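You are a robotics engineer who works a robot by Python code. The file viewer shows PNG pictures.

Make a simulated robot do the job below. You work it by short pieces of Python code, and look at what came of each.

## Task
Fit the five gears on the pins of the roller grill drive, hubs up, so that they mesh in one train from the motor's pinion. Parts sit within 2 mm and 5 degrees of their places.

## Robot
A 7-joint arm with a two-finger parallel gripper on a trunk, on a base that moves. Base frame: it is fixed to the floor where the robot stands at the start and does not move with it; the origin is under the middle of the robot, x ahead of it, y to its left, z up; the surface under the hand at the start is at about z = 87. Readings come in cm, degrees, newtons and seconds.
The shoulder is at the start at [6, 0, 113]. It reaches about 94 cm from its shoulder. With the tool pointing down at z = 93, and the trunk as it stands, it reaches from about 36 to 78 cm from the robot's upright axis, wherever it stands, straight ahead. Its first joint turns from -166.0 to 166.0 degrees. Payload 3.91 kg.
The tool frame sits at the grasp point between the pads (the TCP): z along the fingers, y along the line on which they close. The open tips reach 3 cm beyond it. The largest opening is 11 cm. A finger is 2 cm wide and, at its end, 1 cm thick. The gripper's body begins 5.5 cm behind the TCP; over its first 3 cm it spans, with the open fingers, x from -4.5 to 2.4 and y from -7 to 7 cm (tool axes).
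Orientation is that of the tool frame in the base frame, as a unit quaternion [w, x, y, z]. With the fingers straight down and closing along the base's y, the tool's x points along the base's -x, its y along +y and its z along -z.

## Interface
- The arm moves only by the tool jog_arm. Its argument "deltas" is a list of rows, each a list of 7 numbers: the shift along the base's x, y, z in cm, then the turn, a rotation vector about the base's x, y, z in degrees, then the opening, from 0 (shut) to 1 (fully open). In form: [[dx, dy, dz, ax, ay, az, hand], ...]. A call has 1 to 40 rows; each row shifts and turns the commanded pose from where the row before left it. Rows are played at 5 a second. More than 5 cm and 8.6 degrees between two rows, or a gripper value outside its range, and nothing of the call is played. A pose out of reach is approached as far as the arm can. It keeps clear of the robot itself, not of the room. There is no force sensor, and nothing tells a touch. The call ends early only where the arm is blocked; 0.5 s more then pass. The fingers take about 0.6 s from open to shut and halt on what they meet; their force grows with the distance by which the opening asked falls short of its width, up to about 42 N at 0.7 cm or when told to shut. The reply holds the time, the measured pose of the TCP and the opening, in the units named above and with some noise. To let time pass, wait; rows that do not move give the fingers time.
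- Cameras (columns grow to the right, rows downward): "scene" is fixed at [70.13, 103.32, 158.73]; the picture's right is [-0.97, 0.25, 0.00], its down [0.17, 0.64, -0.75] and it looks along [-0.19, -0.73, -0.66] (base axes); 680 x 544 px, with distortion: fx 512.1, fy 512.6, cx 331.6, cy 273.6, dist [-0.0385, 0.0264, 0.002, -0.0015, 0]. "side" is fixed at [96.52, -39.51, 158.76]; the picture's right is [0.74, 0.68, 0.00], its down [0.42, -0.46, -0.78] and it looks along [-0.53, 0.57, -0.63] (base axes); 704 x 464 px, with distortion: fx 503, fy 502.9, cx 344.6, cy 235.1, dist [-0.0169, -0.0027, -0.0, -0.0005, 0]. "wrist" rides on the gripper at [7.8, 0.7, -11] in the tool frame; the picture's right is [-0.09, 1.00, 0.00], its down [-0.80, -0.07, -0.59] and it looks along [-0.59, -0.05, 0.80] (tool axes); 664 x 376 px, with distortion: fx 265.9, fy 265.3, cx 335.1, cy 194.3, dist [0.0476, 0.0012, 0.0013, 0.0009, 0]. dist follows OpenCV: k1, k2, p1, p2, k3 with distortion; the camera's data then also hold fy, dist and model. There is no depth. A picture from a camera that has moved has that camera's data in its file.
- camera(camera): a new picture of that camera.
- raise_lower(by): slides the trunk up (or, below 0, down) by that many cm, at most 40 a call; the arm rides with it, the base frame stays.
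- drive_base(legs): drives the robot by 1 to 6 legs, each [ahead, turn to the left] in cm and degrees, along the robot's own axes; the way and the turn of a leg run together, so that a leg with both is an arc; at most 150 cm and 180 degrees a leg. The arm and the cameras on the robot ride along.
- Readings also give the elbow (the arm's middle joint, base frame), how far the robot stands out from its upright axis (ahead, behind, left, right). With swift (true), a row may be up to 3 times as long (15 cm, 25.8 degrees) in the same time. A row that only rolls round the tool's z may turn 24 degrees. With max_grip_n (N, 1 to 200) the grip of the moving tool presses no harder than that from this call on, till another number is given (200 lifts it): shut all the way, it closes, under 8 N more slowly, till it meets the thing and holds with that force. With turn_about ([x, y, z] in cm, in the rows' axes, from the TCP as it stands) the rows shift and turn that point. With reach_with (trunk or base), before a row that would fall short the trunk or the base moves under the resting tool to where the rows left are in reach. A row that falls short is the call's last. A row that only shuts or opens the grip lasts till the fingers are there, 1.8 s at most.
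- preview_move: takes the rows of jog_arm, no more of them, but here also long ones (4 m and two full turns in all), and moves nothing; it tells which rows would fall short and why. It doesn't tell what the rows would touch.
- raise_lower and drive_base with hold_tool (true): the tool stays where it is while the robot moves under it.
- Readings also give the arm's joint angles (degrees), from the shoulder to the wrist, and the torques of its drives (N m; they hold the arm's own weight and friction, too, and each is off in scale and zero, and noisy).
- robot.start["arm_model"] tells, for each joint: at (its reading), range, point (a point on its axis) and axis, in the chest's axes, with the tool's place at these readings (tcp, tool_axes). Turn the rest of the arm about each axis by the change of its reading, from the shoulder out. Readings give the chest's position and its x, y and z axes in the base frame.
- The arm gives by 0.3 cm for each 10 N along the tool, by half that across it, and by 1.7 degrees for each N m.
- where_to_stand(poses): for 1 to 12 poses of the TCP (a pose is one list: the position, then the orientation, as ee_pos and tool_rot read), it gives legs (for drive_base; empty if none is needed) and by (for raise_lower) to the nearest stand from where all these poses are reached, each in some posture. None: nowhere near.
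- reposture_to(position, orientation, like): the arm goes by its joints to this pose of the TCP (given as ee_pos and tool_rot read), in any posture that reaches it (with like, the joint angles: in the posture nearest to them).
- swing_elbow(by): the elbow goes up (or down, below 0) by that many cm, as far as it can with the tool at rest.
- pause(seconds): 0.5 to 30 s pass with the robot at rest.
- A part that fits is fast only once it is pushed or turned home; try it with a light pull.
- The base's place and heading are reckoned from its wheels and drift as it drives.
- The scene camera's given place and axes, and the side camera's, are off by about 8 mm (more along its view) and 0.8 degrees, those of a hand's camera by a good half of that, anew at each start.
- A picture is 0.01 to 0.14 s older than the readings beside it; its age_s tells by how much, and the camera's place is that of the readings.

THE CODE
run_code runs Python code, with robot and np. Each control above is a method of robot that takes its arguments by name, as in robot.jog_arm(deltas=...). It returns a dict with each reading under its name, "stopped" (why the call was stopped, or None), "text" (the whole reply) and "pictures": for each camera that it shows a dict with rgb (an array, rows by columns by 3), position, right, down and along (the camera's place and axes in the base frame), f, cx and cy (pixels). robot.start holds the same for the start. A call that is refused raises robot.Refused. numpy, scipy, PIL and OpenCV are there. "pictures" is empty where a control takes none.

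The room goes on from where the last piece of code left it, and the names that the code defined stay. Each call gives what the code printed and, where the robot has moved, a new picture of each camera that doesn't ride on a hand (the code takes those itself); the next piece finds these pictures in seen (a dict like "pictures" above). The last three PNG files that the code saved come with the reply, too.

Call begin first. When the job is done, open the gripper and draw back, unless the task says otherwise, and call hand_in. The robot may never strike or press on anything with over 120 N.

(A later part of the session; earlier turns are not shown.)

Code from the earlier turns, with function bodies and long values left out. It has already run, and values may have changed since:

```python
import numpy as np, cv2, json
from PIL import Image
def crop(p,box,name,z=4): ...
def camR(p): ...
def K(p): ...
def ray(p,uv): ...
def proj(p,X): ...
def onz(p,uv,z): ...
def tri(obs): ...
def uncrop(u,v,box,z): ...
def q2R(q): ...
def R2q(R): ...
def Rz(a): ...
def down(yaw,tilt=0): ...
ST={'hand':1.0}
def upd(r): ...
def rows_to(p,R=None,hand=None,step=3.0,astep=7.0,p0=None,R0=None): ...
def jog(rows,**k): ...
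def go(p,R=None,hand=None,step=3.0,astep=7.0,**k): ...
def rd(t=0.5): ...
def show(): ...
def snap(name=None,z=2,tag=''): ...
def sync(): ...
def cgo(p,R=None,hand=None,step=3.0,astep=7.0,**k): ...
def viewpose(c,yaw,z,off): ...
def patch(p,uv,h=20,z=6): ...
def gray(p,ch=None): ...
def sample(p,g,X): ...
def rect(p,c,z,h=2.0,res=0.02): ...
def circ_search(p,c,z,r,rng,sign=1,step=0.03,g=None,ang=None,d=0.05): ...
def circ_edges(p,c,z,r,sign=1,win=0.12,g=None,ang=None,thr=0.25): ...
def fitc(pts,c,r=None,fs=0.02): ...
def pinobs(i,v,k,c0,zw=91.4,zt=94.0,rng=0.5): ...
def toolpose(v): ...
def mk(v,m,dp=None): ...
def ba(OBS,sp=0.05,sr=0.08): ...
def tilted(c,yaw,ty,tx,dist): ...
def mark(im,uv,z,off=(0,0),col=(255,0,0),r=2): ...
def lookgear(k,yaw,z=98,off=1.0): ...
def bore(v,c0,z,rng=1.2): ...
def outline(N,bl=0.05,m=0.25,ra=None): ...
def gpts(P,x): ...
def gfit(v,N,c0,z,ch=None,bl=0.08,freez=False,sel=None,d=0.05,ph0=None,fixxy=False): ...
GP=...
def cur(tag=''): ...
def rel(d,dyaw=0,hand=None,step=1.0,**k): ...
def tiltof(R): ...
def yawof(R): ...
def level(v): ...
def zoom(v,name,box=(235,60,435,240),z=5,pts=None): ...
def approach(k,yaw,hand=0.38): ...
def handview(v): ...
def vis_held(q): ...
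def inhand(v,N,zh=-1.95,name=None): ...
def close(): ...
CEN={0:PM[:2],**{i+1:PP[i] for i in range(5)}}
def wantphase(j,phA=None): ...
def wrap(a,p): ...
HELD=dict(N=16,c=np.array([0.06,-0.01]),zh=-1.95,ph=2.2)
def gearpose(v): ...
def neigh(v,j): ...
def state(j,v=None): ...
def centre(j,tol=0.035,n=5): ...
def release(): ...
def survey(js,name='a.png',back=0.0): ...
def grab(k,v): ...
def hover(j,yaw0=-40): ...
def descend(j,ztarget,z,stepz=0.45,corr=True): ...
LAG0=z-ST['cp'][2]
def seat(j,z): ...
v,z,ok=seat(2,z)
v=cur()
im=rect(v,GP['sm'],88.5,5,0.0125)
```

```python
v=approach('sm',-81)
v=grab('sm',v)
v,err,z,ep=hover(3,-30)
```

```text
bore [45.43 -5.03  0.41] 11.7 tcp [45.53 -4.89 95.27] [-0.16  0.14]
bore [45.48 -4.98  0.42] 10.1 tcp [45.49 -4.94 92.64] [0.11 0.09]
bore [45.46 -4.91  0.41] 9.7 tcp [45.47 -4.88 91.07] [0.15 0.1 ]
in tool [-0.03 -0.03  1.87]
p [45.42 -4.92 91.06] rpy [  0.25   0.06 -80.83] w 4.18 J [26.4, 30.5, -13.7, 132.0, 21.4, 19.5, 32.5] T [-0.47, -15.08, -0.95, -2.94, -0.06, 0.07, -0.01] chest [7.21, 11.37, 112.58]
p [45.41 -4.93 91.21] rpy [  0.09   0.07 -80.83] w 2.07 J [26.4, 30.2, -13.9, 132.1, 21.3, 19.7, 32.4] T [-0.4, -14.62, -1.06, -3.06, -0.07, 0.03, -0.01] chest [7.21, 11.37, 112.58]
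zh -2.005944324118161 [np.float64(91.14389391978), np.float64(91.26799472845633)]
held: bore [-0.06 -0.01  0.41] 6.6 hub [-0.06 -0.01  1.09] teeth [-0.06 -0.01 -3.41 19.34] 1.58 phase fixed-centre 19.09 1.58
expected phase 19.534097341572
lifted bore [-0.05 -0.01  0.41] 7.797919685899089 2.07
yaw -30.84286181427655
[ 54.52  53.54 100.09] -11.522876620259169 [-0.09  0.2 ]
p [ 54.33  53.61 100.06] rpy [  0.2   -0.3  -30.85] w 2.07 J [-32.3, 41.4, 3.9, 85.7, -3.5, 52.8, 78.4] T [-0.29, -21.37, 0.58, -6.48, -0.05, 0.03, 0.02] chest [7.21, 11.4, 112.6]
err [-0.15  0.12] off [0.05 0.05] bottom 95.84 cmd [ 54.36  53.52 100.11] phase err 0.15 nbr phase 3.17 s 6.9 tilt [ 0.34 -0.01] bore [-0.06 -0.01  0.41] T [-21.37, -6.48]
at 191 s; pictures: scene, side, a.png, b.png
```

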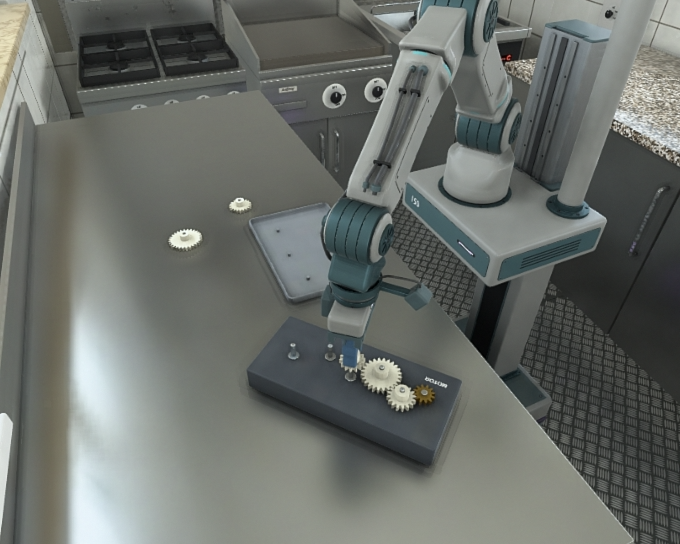

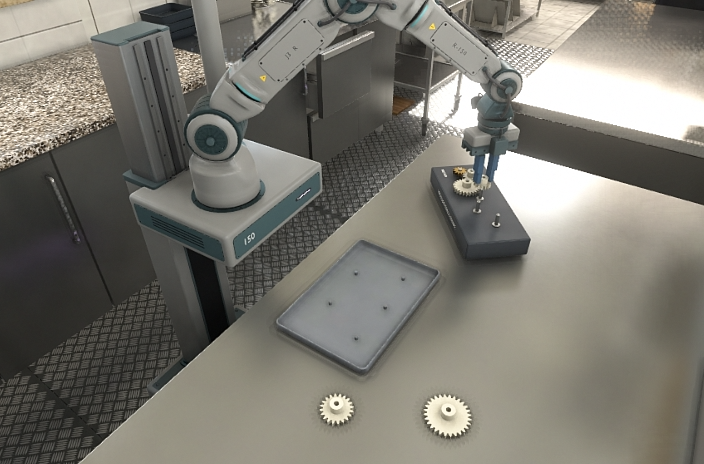

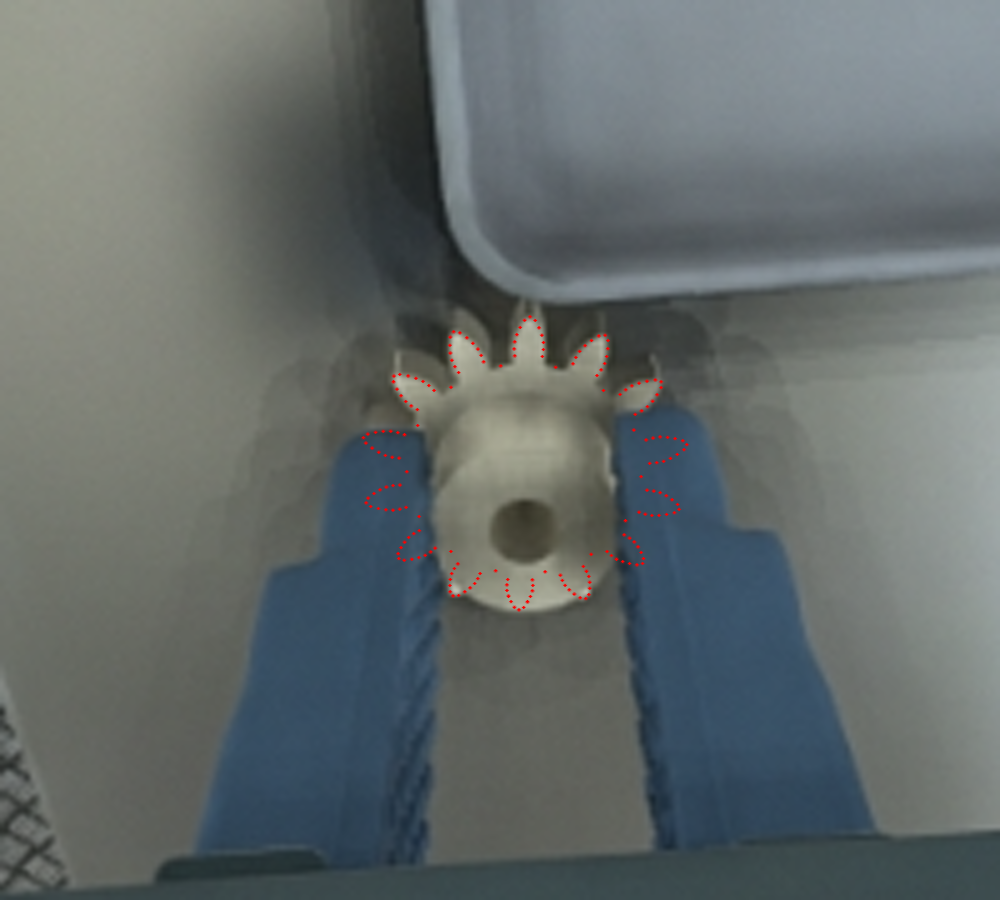

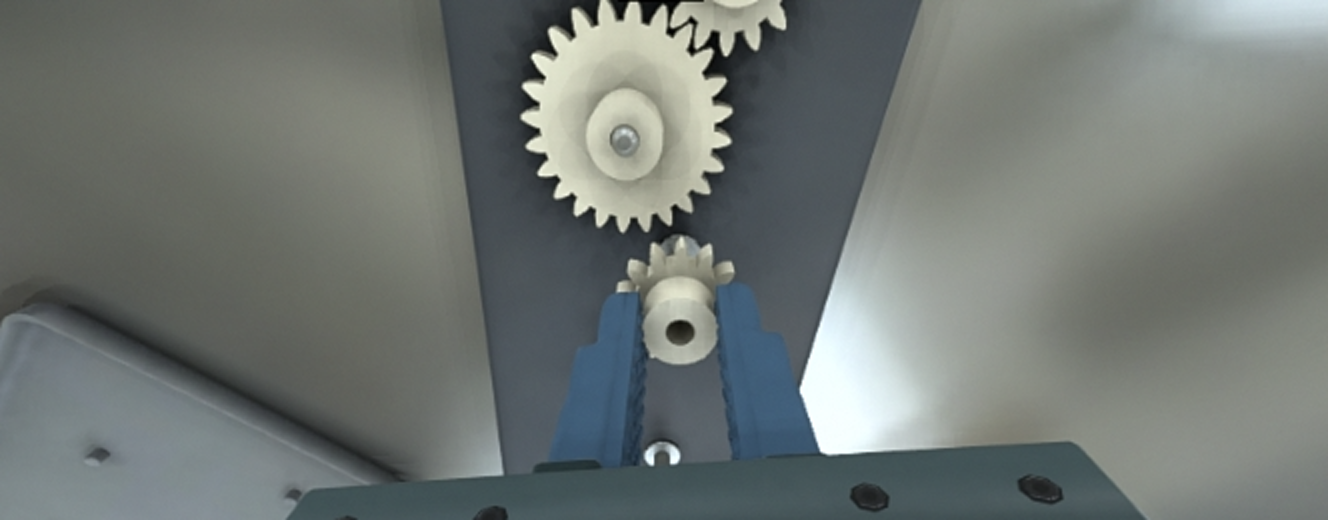

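```python
v,err,z,ep=centre(3)
LAG0=z-ST['cp'][2]
v,z,ok=descend(3,93.35,z);zoom(v,'a.png',box=(235,20,435,220),z=4)
```

```text
err [-0.14  0.12] off [0.05 0.04] bottom 95.85 cmd [ 54.36  53.52 100.11] phase err 0.18 nbr phase 3.18 s 7.2 tilt [ 0.34 -0.  ] bore [-0.06 -0.01  0.41] T [-21.3, -6.42]
err [ 0.09 -0.03] off [-0.02 -0.03] bottom 95.68 cmd [ 54.5   53.4  100.11] phase err 0.17 nbr phase 3.19 s 6.9 tilt [0.27 0.07] bore [-0.06 -0.01  0.41] T [-21.29, -6.37]
err [-0.    0.01] off [-0.05 -0.04] bottom 95.75 cmd [ 54.41  53.43 100.11] phase err 0.01 nbr phase 3.12 s 7.0 tilt [0.27 0.04] bore [-0.06 -0.01  0.41] T [-21.18, -6.41]
err [-0.03 -0.  ] off [-0.07 -0.06] bottom 95.39 cmd [54.41 53.43 99.66] phase err 0.08 nbr phase 3.15 s 7.1 tilt [0.3  0.03] bore [-0.06 -0.01  0.41] T [-21.34, -6.3]
err [-0.02  0.01] off [-0.01 -0.02] bottom 94.92 cmd [54.41 53.43 99.21] phase err 0.17 nbr phase 3.18 s 6.7 tilt [0.25 0.01] bore [-0.06 -0.01  0.41] T [-21.23, -6.25]
err [-0.01  0.06] off [-0.02  0.  ] bottom 94.42 cmd [54.41 53.43 98.76] phase err 0.14 nbr phase 3.16 s 6.9 tilt [0.28 0.06] bore [-0.06 -0.01  0.41] T [-21.48, -6.27]
err [0.01 0.  ] off [ 0.02 -0.  ] bottom 93.97 cmd [54.41 53.39 98.31] phase err 0.22 nbr phase 3.19 s 6.4 tilt [0.24 0.08] bore [-0.06 -0.01  0.41] T [-21.09, -6.03]
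err [0.   0.01] off [0.04 0.  ] bottom 93.65 cmd [54.41 53.39 97.86] phase err 0.06 nbr phase 3.15 s 6.7 tilt [0.27 0.04] bore [-0.06 -0.01  0.41] T [-21.7, -6.38]
err [-0. -0.] off [0.03 0.04] bottom 93.23 cmd [54.41 53.39 97.57] phase err -0.05 nbr phase 3.09 s 6.4 tilt [0.35 0.17] bore [-0.06 -0.01  0.42] T [-20.7, -5.0]
at 203 s; pictures: scene, side, a.png
```

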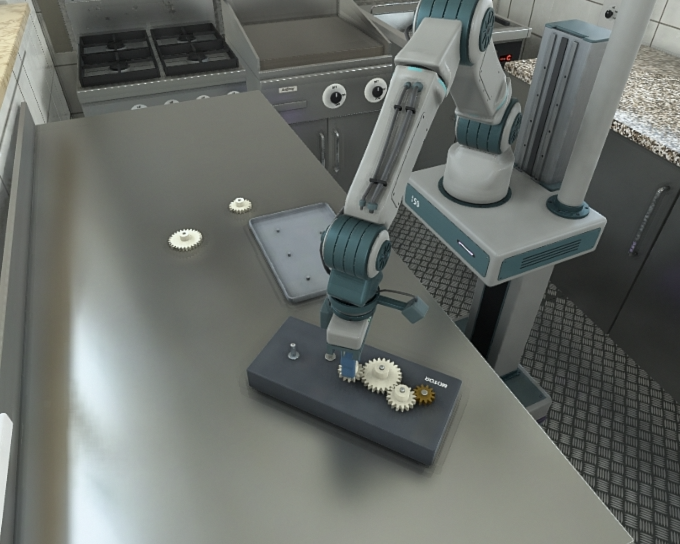

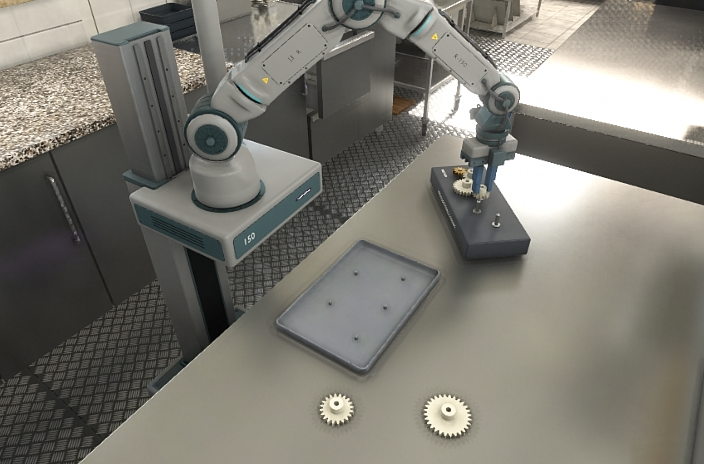

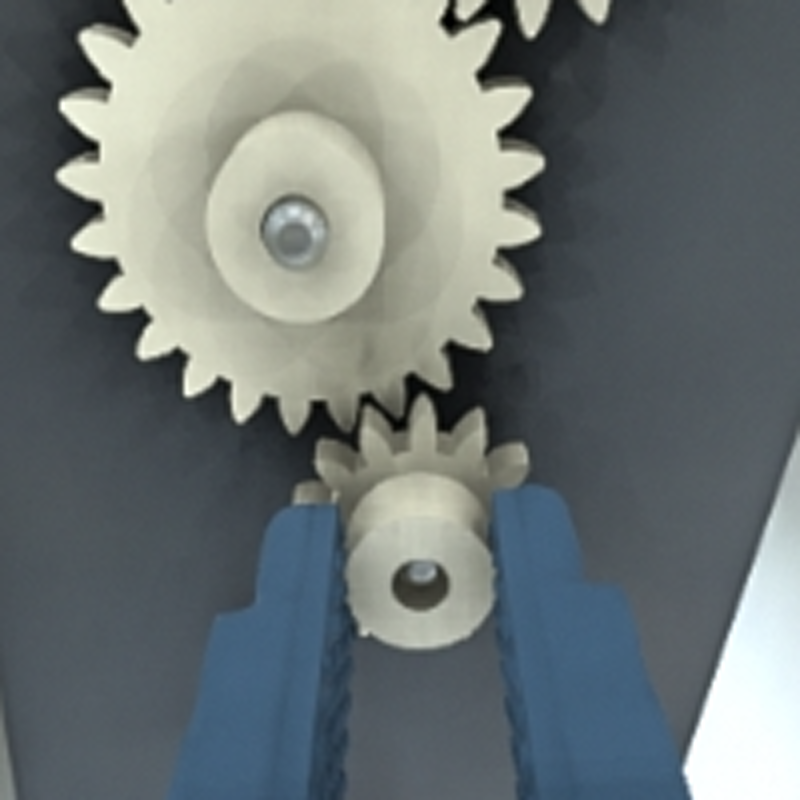

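```python
v,z,ok=seat(3,z)
```

```text
err [-0.02 -0.01] off [ 0.03 -0.  ] bottom 92.89 cmd [54.41 53.39 97.22] phase err -0.10 nbr phase 3.08 s 6.5 tilt [0.35 0.18] bore [-0.06 -0.01  0.42] T [-20.41, -4.94]
err [-0. -0.] off [0.1 0.1] bottom 92.60 cmd [54.41 53.39 96.87] phase err -0.14 nbr phase 3.05 s 6.3 tilt [0.38 0.15] bore [-0.05  0.    0.43] T [-20.71, -5.34]
err [-0. -0.] off [ 0.05 -0.06] bottom 92.30 cmd [54.41 53.39 96.54] phase err 0.02 nbr phase 3.13 s 6.5 tilt [0.29 0.17] bore [-0.31 -0.02  0.42] T [-20.54, -5.21]
after release bore in hand [-0.28 -0.05  0.41] w 3.67
1 off [0.02 0.07] phase 8.48 s 2.3 free z 93.12 mesh err 0.65
2 off [0.02 0.06] phase 3.04 s 7.6 free z 93.17 mesh err 0.65
3 off [0.05 0.05] phase 13.96 s 5.3 free z 93.32 mesh err -0.29
at 212 s; pictures: scene, side, c.png, a.png
```

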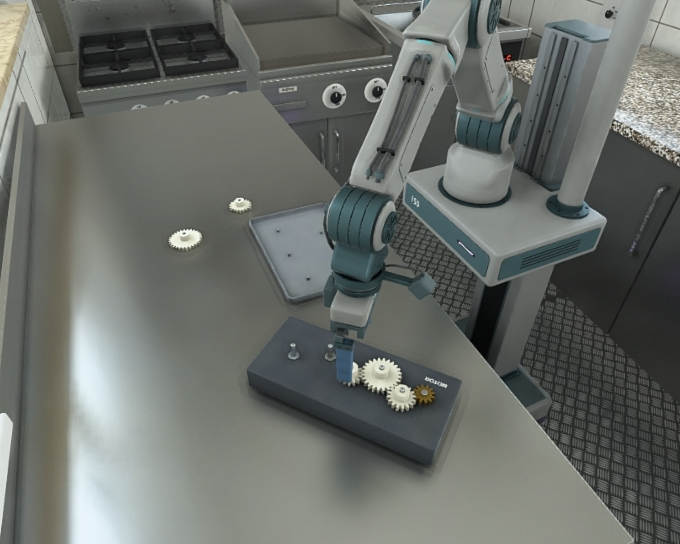

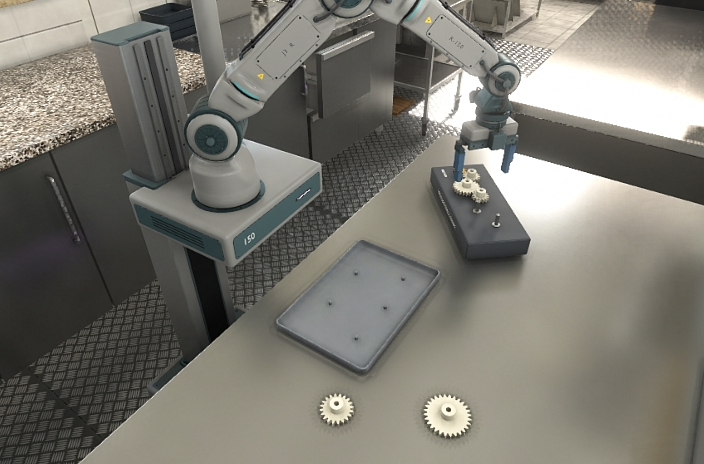

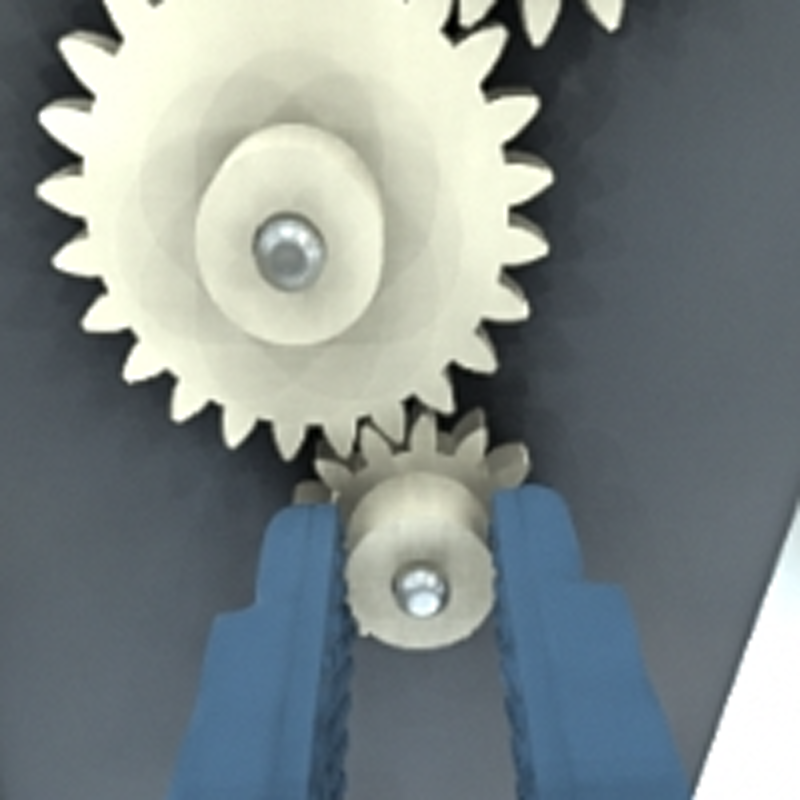

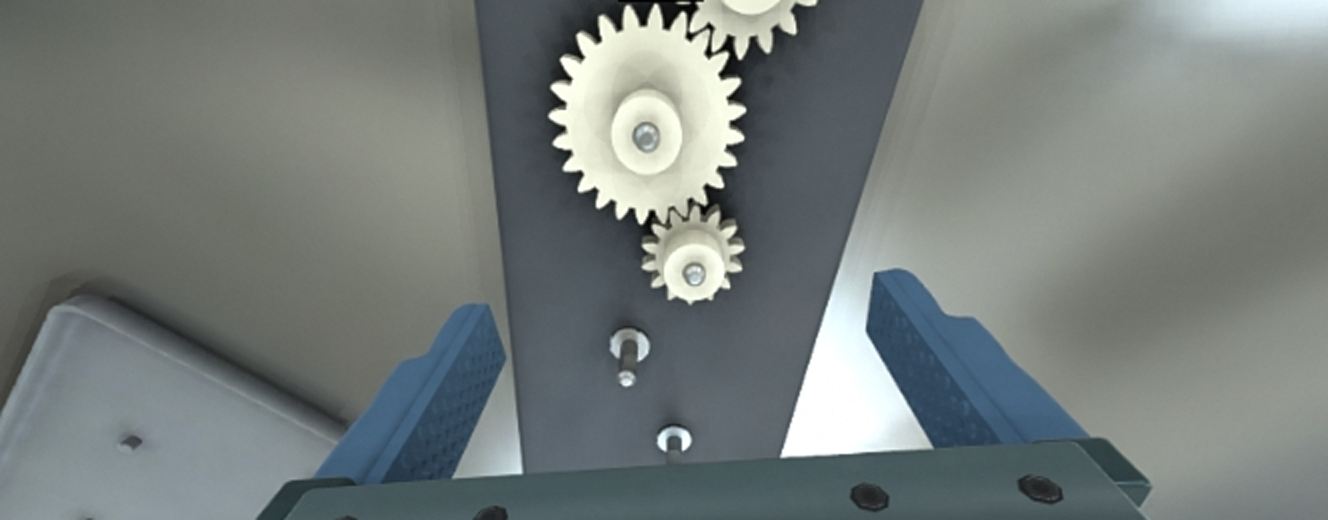

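```python
rel([0,0,3],step=2)
cgo([68,25,104],down(-30));cgo([*GP['big'][:2],99],down(-20))
v=approach('big',-20)
v=grab('big',v)
cgo([72,10,104.5],step=2)
v,err,z,ep=hover(4,-50)
```

```text
bore [79.    3.09  0.41] 12.8 tcp [79.19  3.07 95.27] [-0.4  -0.02]
bore [79.01  3.01  0.41] 12.2 tcp [79.    3.16 92.55] [-0.03  0.3 ]
bore [79.    3.07  0.42] 12.3 tcp [79.02  3.03 91.09] [-0.02  0.26]
in tool [0.03 0.02 1.89]
p [79.03  3.   91.08] rpy [  0.23   0.04 -20.04] w 4.2 J [19.5, 61.3, 2.3, 61.7, -2.0, 57.1, 12.8] T [-0.27, -25.26, 0.36, -6.32, -0.05, 0.08, 0.03] chest [7.22, 11.37, 112.61]
p [78.91  3.02 91.2 ] rpy [  0.3    0.29 -19.92] w 2.06 J [19.6, 61.1, 2.3, 61.9, -1.9, 57.1, 12.7] T [-0.59, -24.96, 0.42, -6.44, -0.07, 0.02, 0.01] chest [7.21, 11.37, 112.61]
zh -1.9652978210787637 [np.float64(91.1370336511173), np.float64(91.19356199104023)]
held: bore [-0.01 -0.    0.41] 10.3 hub [-0.02 -0.01  1.09] teeth [-0.   -0.01 -3.37  8.91] 3.18 phase fixed-centre 9.01 3.16
expected phase 8.97908109849342
lifted bore [-0.01 -0.    0.41] 10.831421881891487 2.06
yaw -45.07860884882008
[ 56.98  49.02 100.23] -36.06018318912136 [0.24 0.12]
p [56.28 48.55 99.74] rpy [  0.3   -0.12 -45.03] w 2.06 J [-28.6, 38.9, 1.5, 90.9, -1.3, 49.9, 85.8] T [-0.27, -20.79, 0.34, -6.49, -0.07, 0.04, 0.02] chest [7.21, 11.39, 112.63]
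err [-0.29 -0.19] off [0.12 0.02] bottom 95.60 cmd [56.08 48.37 99.97] phase err 0.06 nbr phase 13.94 s 5.9 tilt [0.26 0.14] bore [-0.01 -0.    0.41] T [-20.79, -6.49]
at 237 s; pictures: scene, side, a.png, b.png
```

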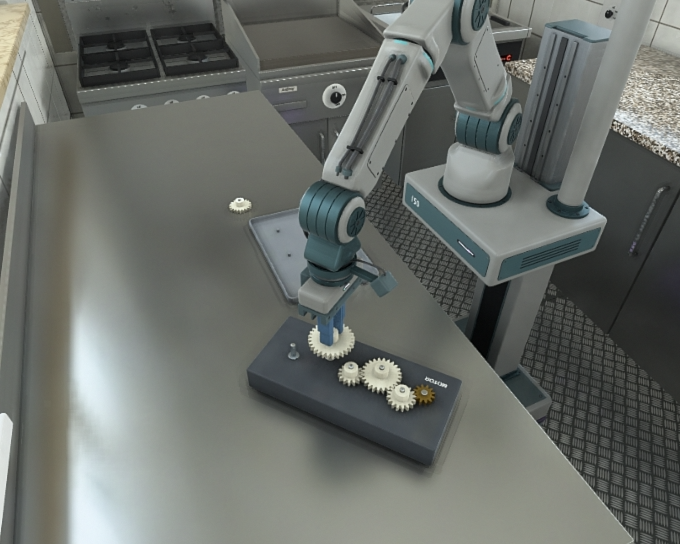

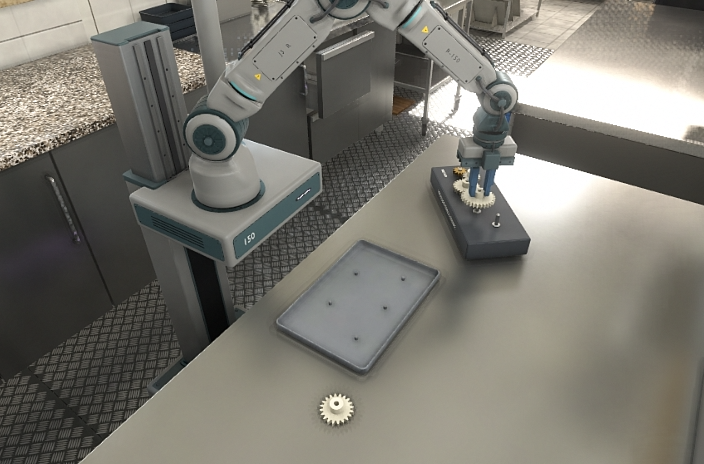

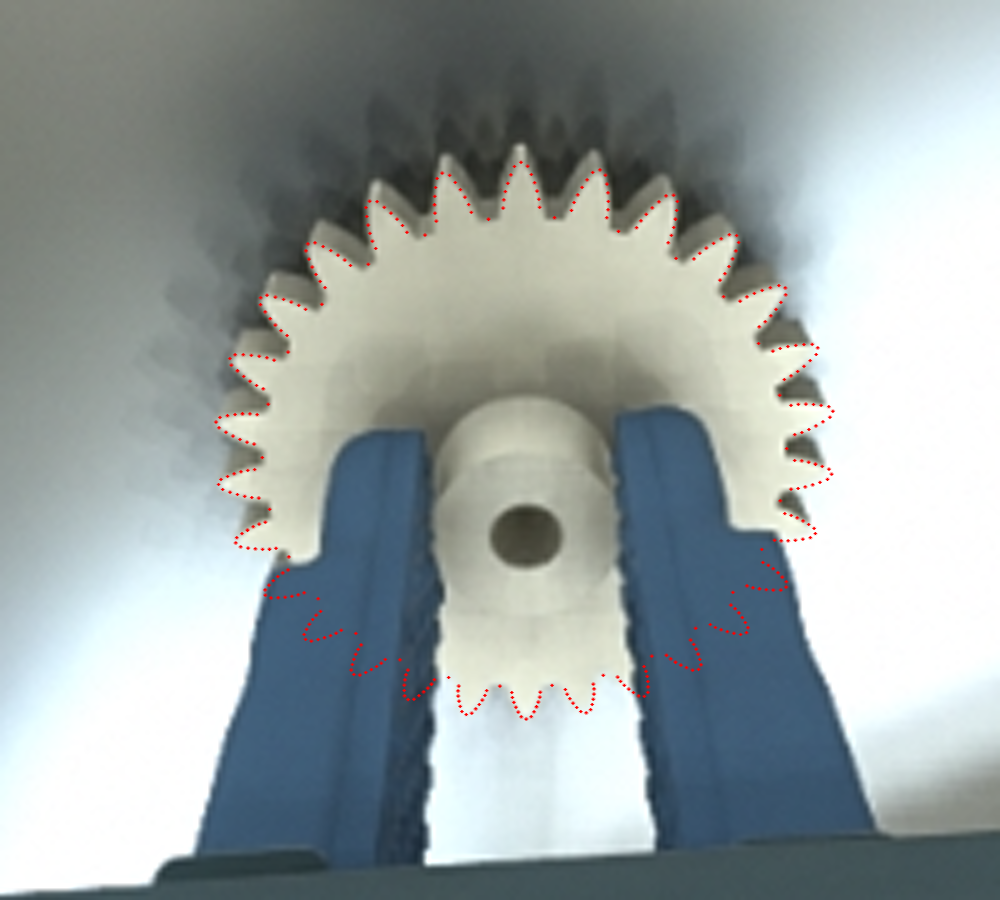

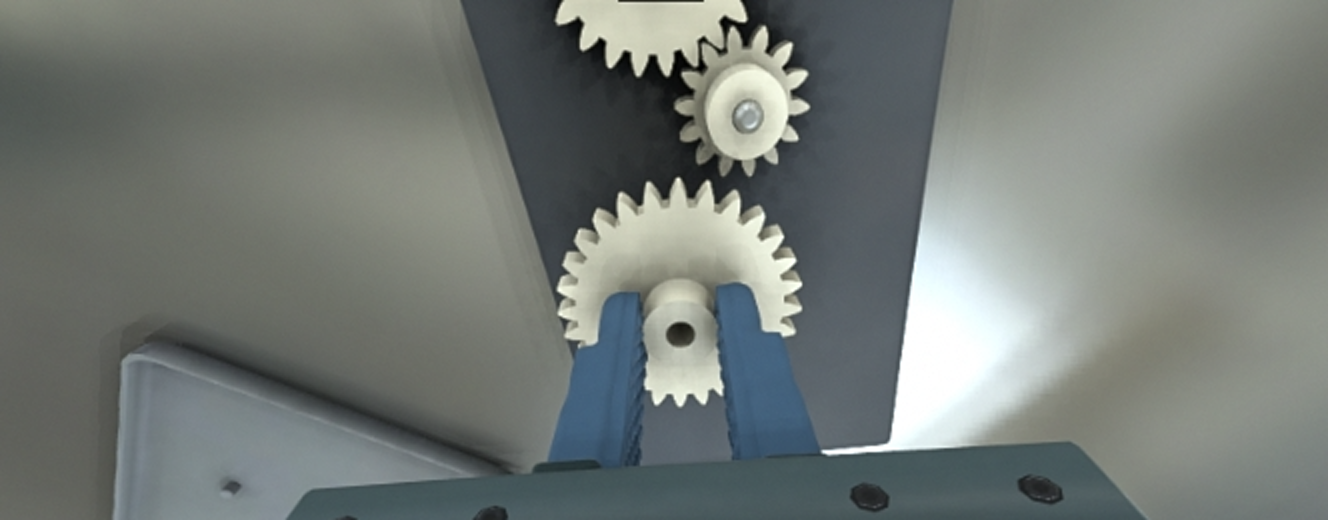

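```python
v,err,z,ep=centre(4)
LAG0=z-ST['cp'][2]
if np.linalg.norm(err)<0.08:
    v,z,ok=descend(4,93.35,z)
zoom(v,'a.png',box=(235,20,435,220),z=4)
```

```text
err [-0.29 -0.19] off [0.12 0.02] bottom 95.61 cmd [56.08 48.37 99.97] phase err 0.04 nbr phase 13.90 s 5.5 tilt [0.26 0.15] bore [-0.01 -0.    0.41] T [-20.6, -6.32]
err [ 0.05 -0.05] off [0.02 0.01] bottom 95.61 cmd [56.37 48.56 99.97] phase err 0.08 nbr phase 13.96 s 6.0 tilt [0.28 0.12] bore [-0.01 -0.    0.41] T [-20.91, -6.23]
err [-0.02 -0.01] off [ 0.02 -0.04] bottom 95.61 cmd [56.32 48.62 99.97] phase err 0.09 nbr phase 13.95 s 5.9 tilt [0.25 0.16] bore [-0.01 -0.    0.41] T [-20.55, -6.41]
err [-0.01  0.05] off [0.06 0.09] bottom 95.19 cmd [56.32 48.62 99.52] phase err 0.12 nbr phase 14.05 s 5.6 tilt [0.26 0.14] bore [-0.01 -0.    0.41] T [-20.96, -6.26]
err [-0.03  0.02] off [0.05 0.01] bottom 94.57 cmd [56.32 48.59 99.07] phase err 0.15 nbr phase 13.98 s 5.5 tilt [0.28 0.33] bore [-0.01 -0.    0.41] T [-20.53, -5.82]
err [-0.03  0.02] off [ 0.1  -0.02] bottom 94.26 cmd [56.32 48.59 98.62] phase err 0.15 nbr phase 14.07 s 5.3 tilt [0.21 0.09] bore [-0.01 -0.    0.41] T [-21.0, -6.19]
err [-0.02  0.04] off [ 0.07 -0.02] bottom 93.74 cmd [56.32 48.59 98.17] phase err 0.20 nbr phase 14.11 s 5.0 tilt [0.28 0.13] bore [-0.01 -0.    0.41] T [-21.27, -6.26]
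err [-0.01  0.04] off [ 0.04 -0.04] bottom 93.42 cmd [56.34 48.56 97.78] phase err 0.16 nbr phase 14.05 s 5.3 tilt [0.07 0.22] bore [-0.01 -0.    0.41] T [-21.16, -6.65]
at 248 s; pictures: scene, side, a.png
```

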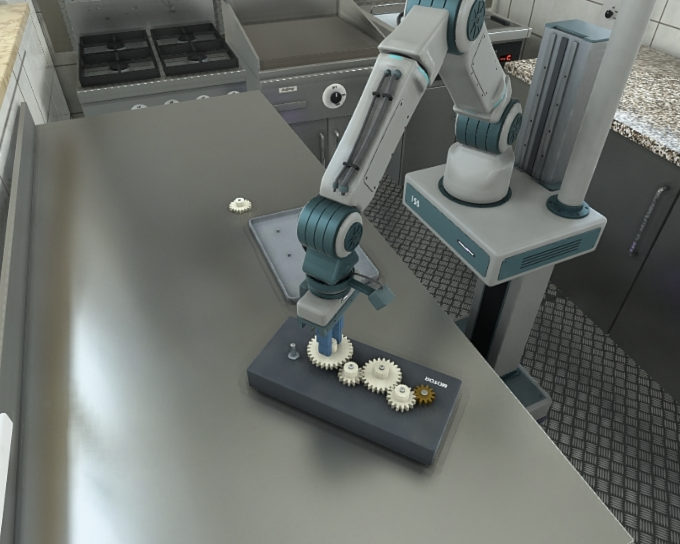

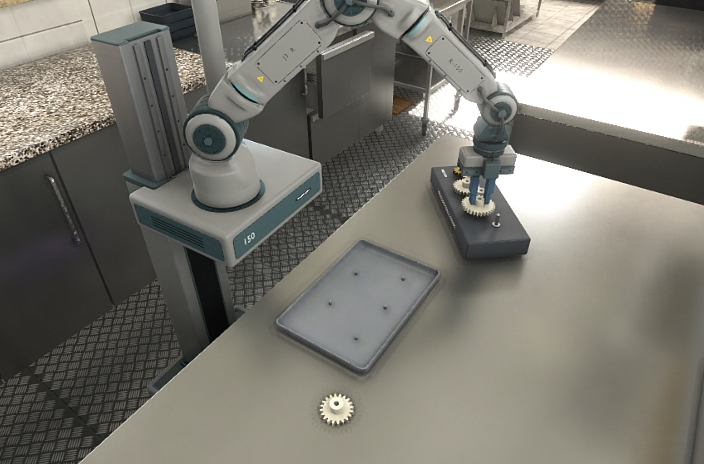

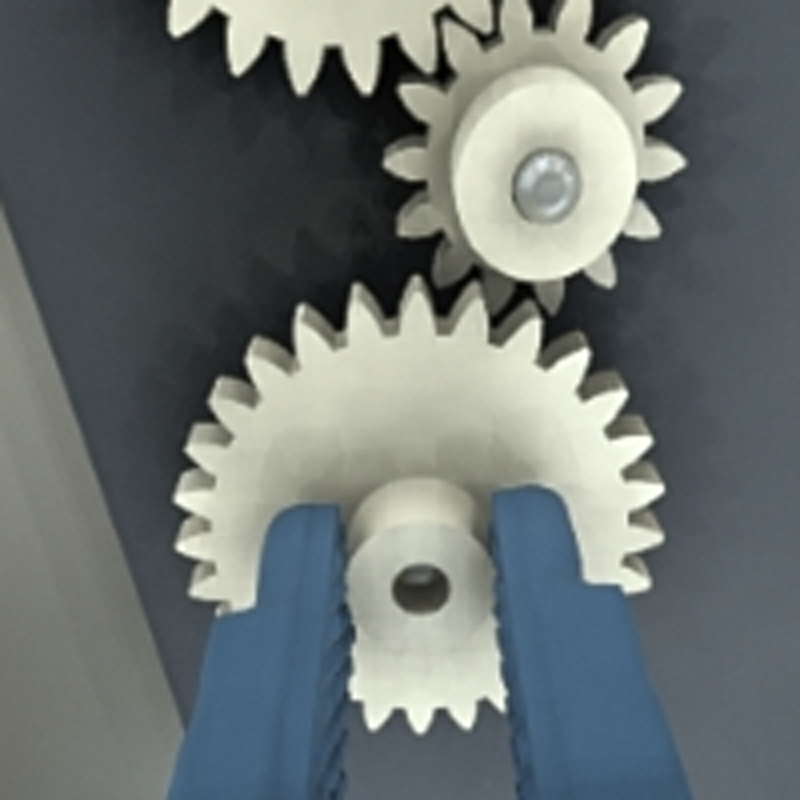

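```python
v,z,ok=seat(4,z)
```

```text
err [-0.04  0.02] off [0.11 0.02] bottom 93.12 cmd [56.34 48.53 97.43] phase err 0.14 nbr phase 14.07 s 5.2 tilt [0.15 0.3 ] bore [-0.01 -0.    0.42] T [-20.51, -6.01]
err [-0.02  0.02] off [ 0.04 -0.03] bottom 92.68 cmd [56.34 48.53 97.08] phase err 0.20 nbr phase 14.10 s 4.9 tilt [0.11 0.26] bore [-0.02  0.    0.43] T [-20.53, -5.77]
err [-0.04  0.02] off [0.05 0.02] bottom 92.40 cmd [56.34 48.53 96.73] phase err 0.15 nbr phase 14.08 s 5.1 tilt [0.28 0.3 ] bore [-0.03 -0.    0.42] T [-20.18, -5.02]
err [-0.05  0.02] off [0.05 0.02] bottom 92.38 cmd [56.34 48.53 96.61] phase err 0.14 nbr phase 14.05 s 5.0 tilt [0.29 0.31] bore [-0.02 -0.    0.42] T [-19.35, -4.39]
after release bore in hand [0.01 0.06 0.43] w 3.67
2 off [-0.02 -0.01] phase 2.96 s 3.0 free z 93.11 mesh err 0.57
3 off [-0.02 -0.  ] phase 14.01 s 6.1 free z 93.28 mesh err -0.39
4 off [-0.03  0.  ] phase 2.35 s 7.4 free z 93.13 mesh err -0.03
at 258 s; pictures: scene, side, c.png, a.png
```

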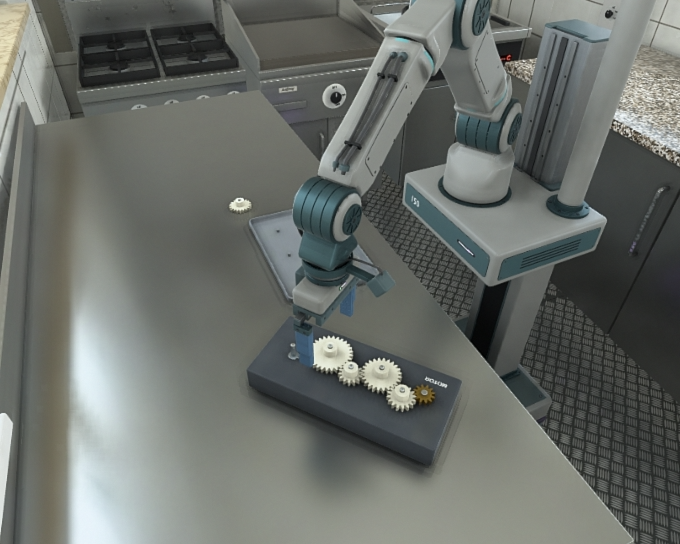

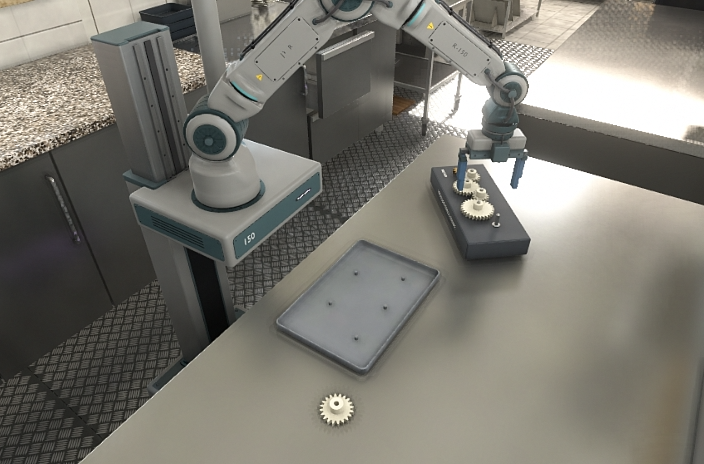

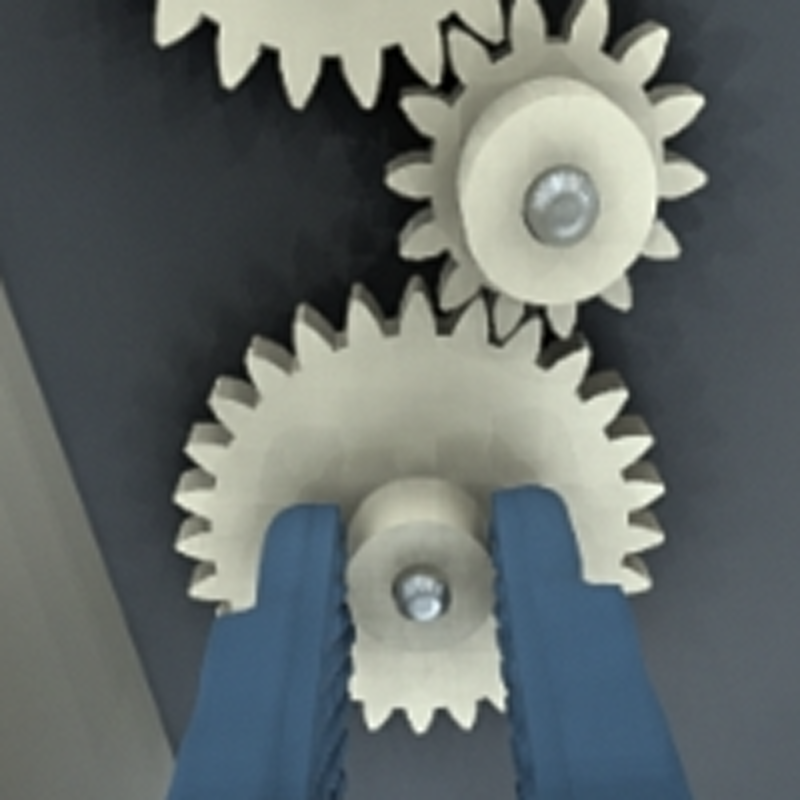

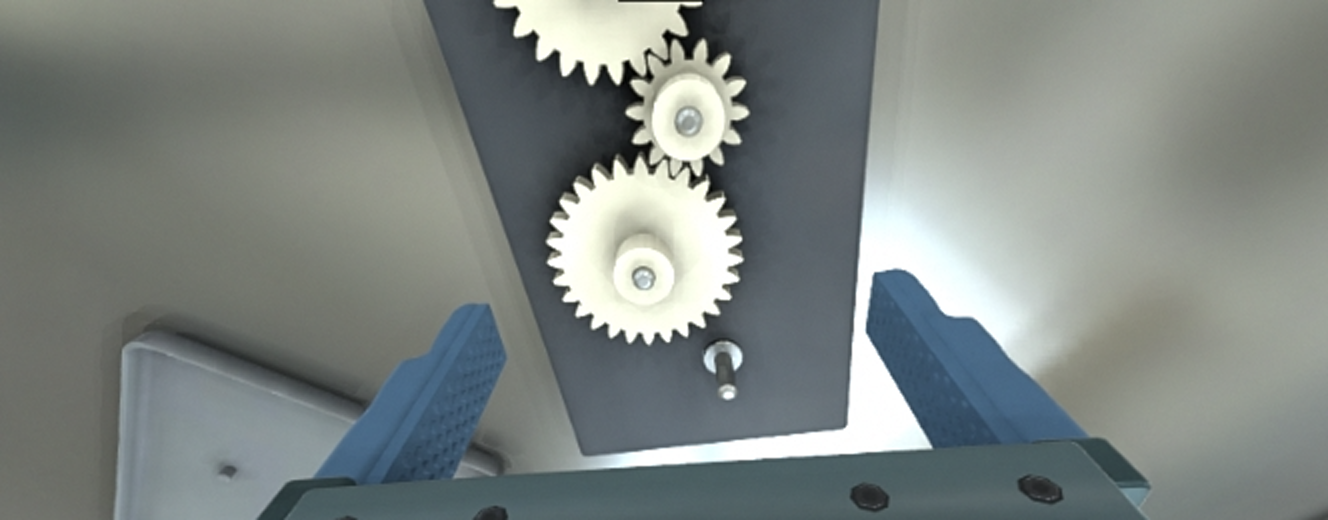

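```python
rel([0,0,3],step=2)
cgo([62,20,104],down(-35));cgo([*GP['mid'][:2],99],down(-25))
v=approach('mid',-25)
v=grab('mid',v)
v,err,z,ep=hover(5,-25)
```

```text
bore [65.07 -7.79  0.41] 13.0 tcp [65.26 -7.81 94.96] [-0.34  0.38]
bore [65.18 -7.79  0.42] 11.8 tcp [65.09 -7.78 92.79] [ 0.24 -0.03]
bore [65.13 -7.7   0.42] 12.0 tcp [65.14 -7.72 91.01] [ 0.23 -0.06]
in tool [0.02 0.01 1.81]
p [65.16 -7.74 90.91] rpy [  0.05  -0.22 -25.18] w 4.21 J [31.2, 46.7, -0.2, 93.2, 0.2, 39.9, 3.7] T [-0.38, -21.56, -0.09, -5.21, -0.08, 0.08, 0.0] chest [7.21, 11.37, 112.65]
p [65.22 -7.71 91.14] rpy [  0.05  -0.22 -25.18] w 2.09 J [31.1, 46.7, -0.2, 93.1, 0.2, 40.1, 3.8] T [-0.28, -20.96, 0.05, -5.41, -0.07, 0.07, 0.02] chest [7.21, 11.37, 112.65]
zh -1.9880137693593127 [np.float64(91.18137926069389), np.float64(91.19464827802473)]
held: bore [ 0.03 -0.01  0.42] 10.4 hub [0.01 0.   1.09] teeth [ 0.01 -0.02 -3.39  1.09] 1.99 phase fixed-centre 1.19 1.98
expected phase 1.1322712545961764
lifted bore [ 0.03 -0.01  0.42] 10.630624685059475 2.09
yaw -17.288343122253444
[62.62 46.94 99.97] -16.218901925787875 [0.25 0.03]
p [62.23 46.98 99.84] rpy [  0.05  -0.34 -17.25] w 2.09 J [-20.5, 44.1, 7.1, 81.0, -6.1, 55.0, 56.7] T [-0.3, -22.03, 1.21, -6.5, -0.07, 0.07, 0.04] chest [7.17, 11.41, 112.58]
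err [-0.12  0.07] off [ 0.1  -0.05] bottom 95.72 cmd [ 61.98  47.   100.23] phase err 0.11 nbr phase 2.41 s 5.6 tilt [0.26 0.02] bore [ 0.03 -0.01  0.42] T [-22.03, -6.5]
at 283 s; pictures: scene, side, a.png, b.png
```

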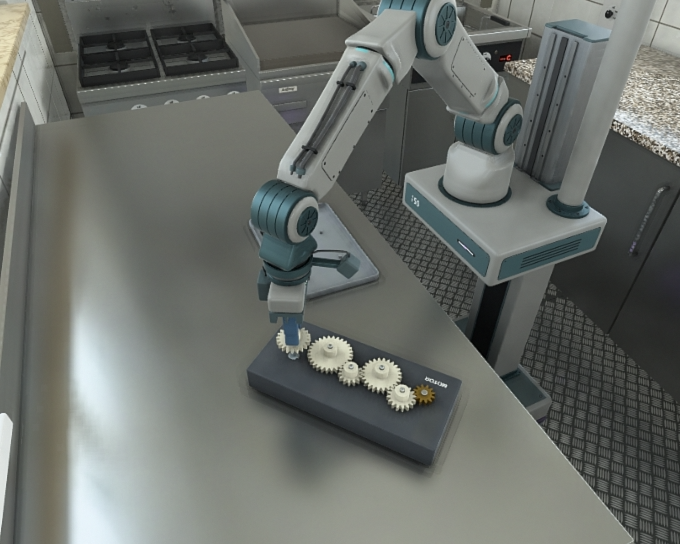

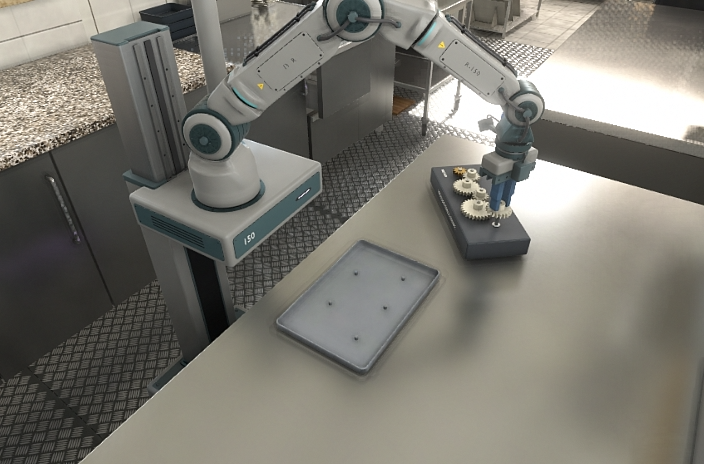

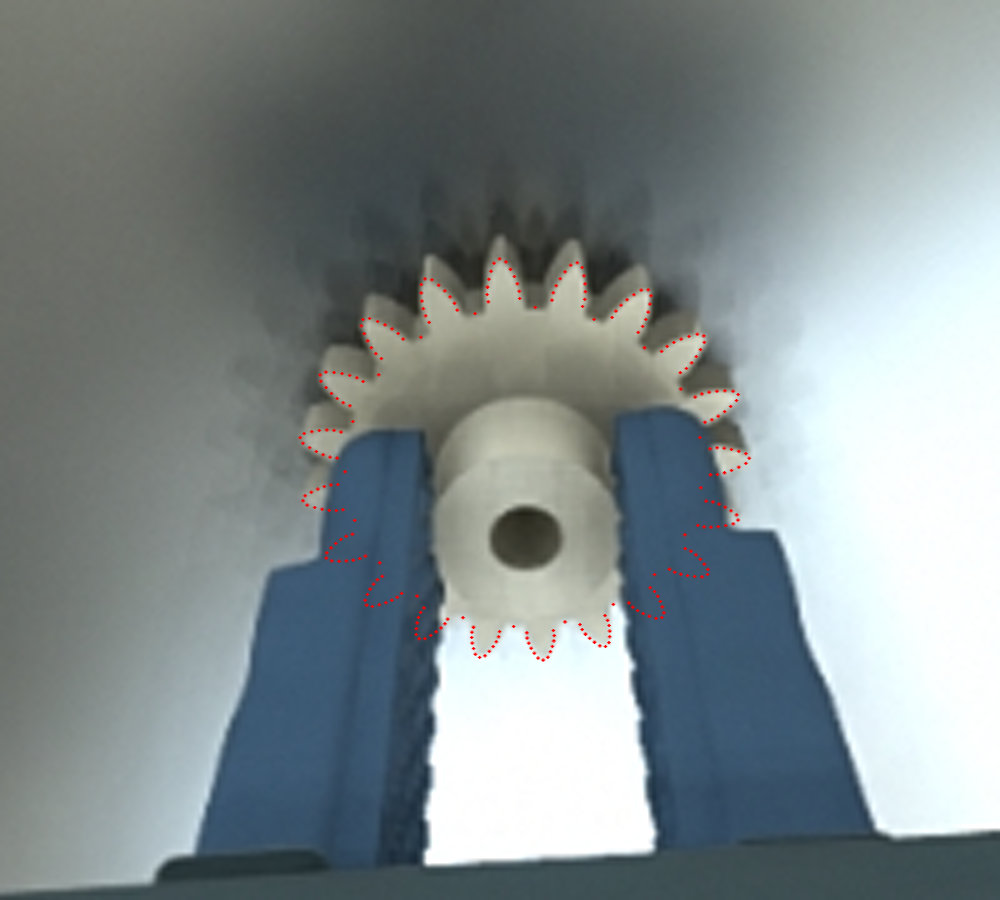

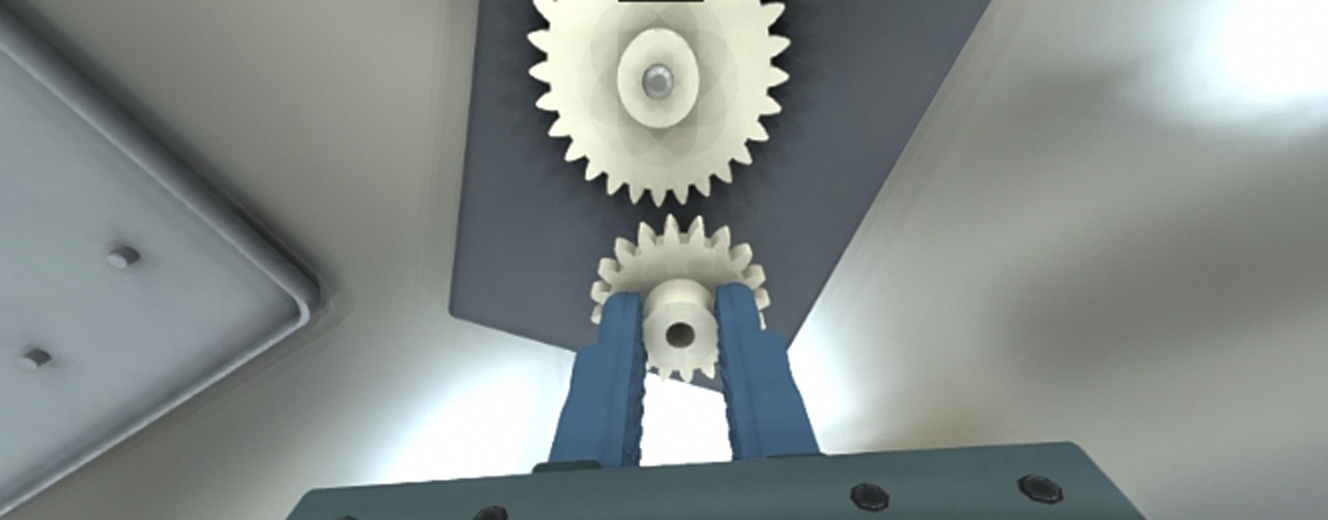

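```python
v,err,z,ep=centre(5)
LAG0=z-ST['cp'][2]
if np.linalg.norm(err)<0.08:
    v,z,ok=descend(5,93.35,z)
zoom(v,'a.png',box=(235,20,435,220),z=4)
```

```text
err [-0.12  0.07] off [ 0.1  -0.05] bottom 95.72 cmd [ 61.98  47.   100.23] phase err 0.10 nbr phase 2.41 s 5.6 tilt [0.25 0.02] bore [ 0.03 -0.01  0.42] T [-21.98, -6.56]
err [0.01 0.02] off [ 0.07 -0.01] bottom 95.73 cmd [ 62.1   46.93 100.23] phase err 0.09 nbr phase 2.39 s 5.3 tilt [0.27 0.05] bore [ 0.03 -0.01  0.42] T [-22.35, -6.47]
err [ 0.02 -0.02] off [-0.03 -0.04] bottom 95.25 cmd [62.1  46.93 99.78] phase err 0.14 nbr phase 2.42 s 5.8 tilt [ 0.26 -0.01] bore [ 0.03 -0.01  0.42] T [-21.87, -6.41]
err [0.11 0.08] off [ 0.12 -0.03] bottom 94.91 cmd [62.1  46.93 99.33] phase err 0.09 nbr phase 2.41 s 5.2 tilt [ 0.25 -0.  ] bore [ 0.03 -0.01  0.42] T [-22.26, -6.52]
err [-0.  0.] off [ 0.05 -0.09] bottom 94.37 cmd [62.02 46.88 98.88] phase err 0.03 nbr phase 2.36 s 5.3 tilt [0.24 0.17] bore [ 0.03 -0.01  0.42] T [-22.04, -6.11]
err [-0.01  0.04] off [ 0.01 -0.01] bottom 93.99 cmd [62.02 46.88 98.43] phase err -0.09 nbr phase 2.31 s 5.3 tilt [-0.31 -0.34] bore [ 0.03 -0.01  0.41] T [-22.33, -6.41]
err [-0.   -0.01] off [ 0.02 -0.01] bottom 93.62 cmd [62.02 46.85 97.98] phase err -0.11 nbr phase 2.30 s 4.9 tilt [-0.23 -0.11] bore [ 0.02 -0.01  0.42] T [-21.63, -5.32]
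err [-0.01 -0.  ] off [-0.01 -0.04] bottom 93.30 cmd [62.02 46.85 97.71] phase err -0.00 nbr phase 2.38 s 4.8 tilt [-0.19 -0.14] bore [ 0.02 -0.01  0.42] T [-21.39, -5.14]
at 295 s; pictures: scene, side, a.png
```

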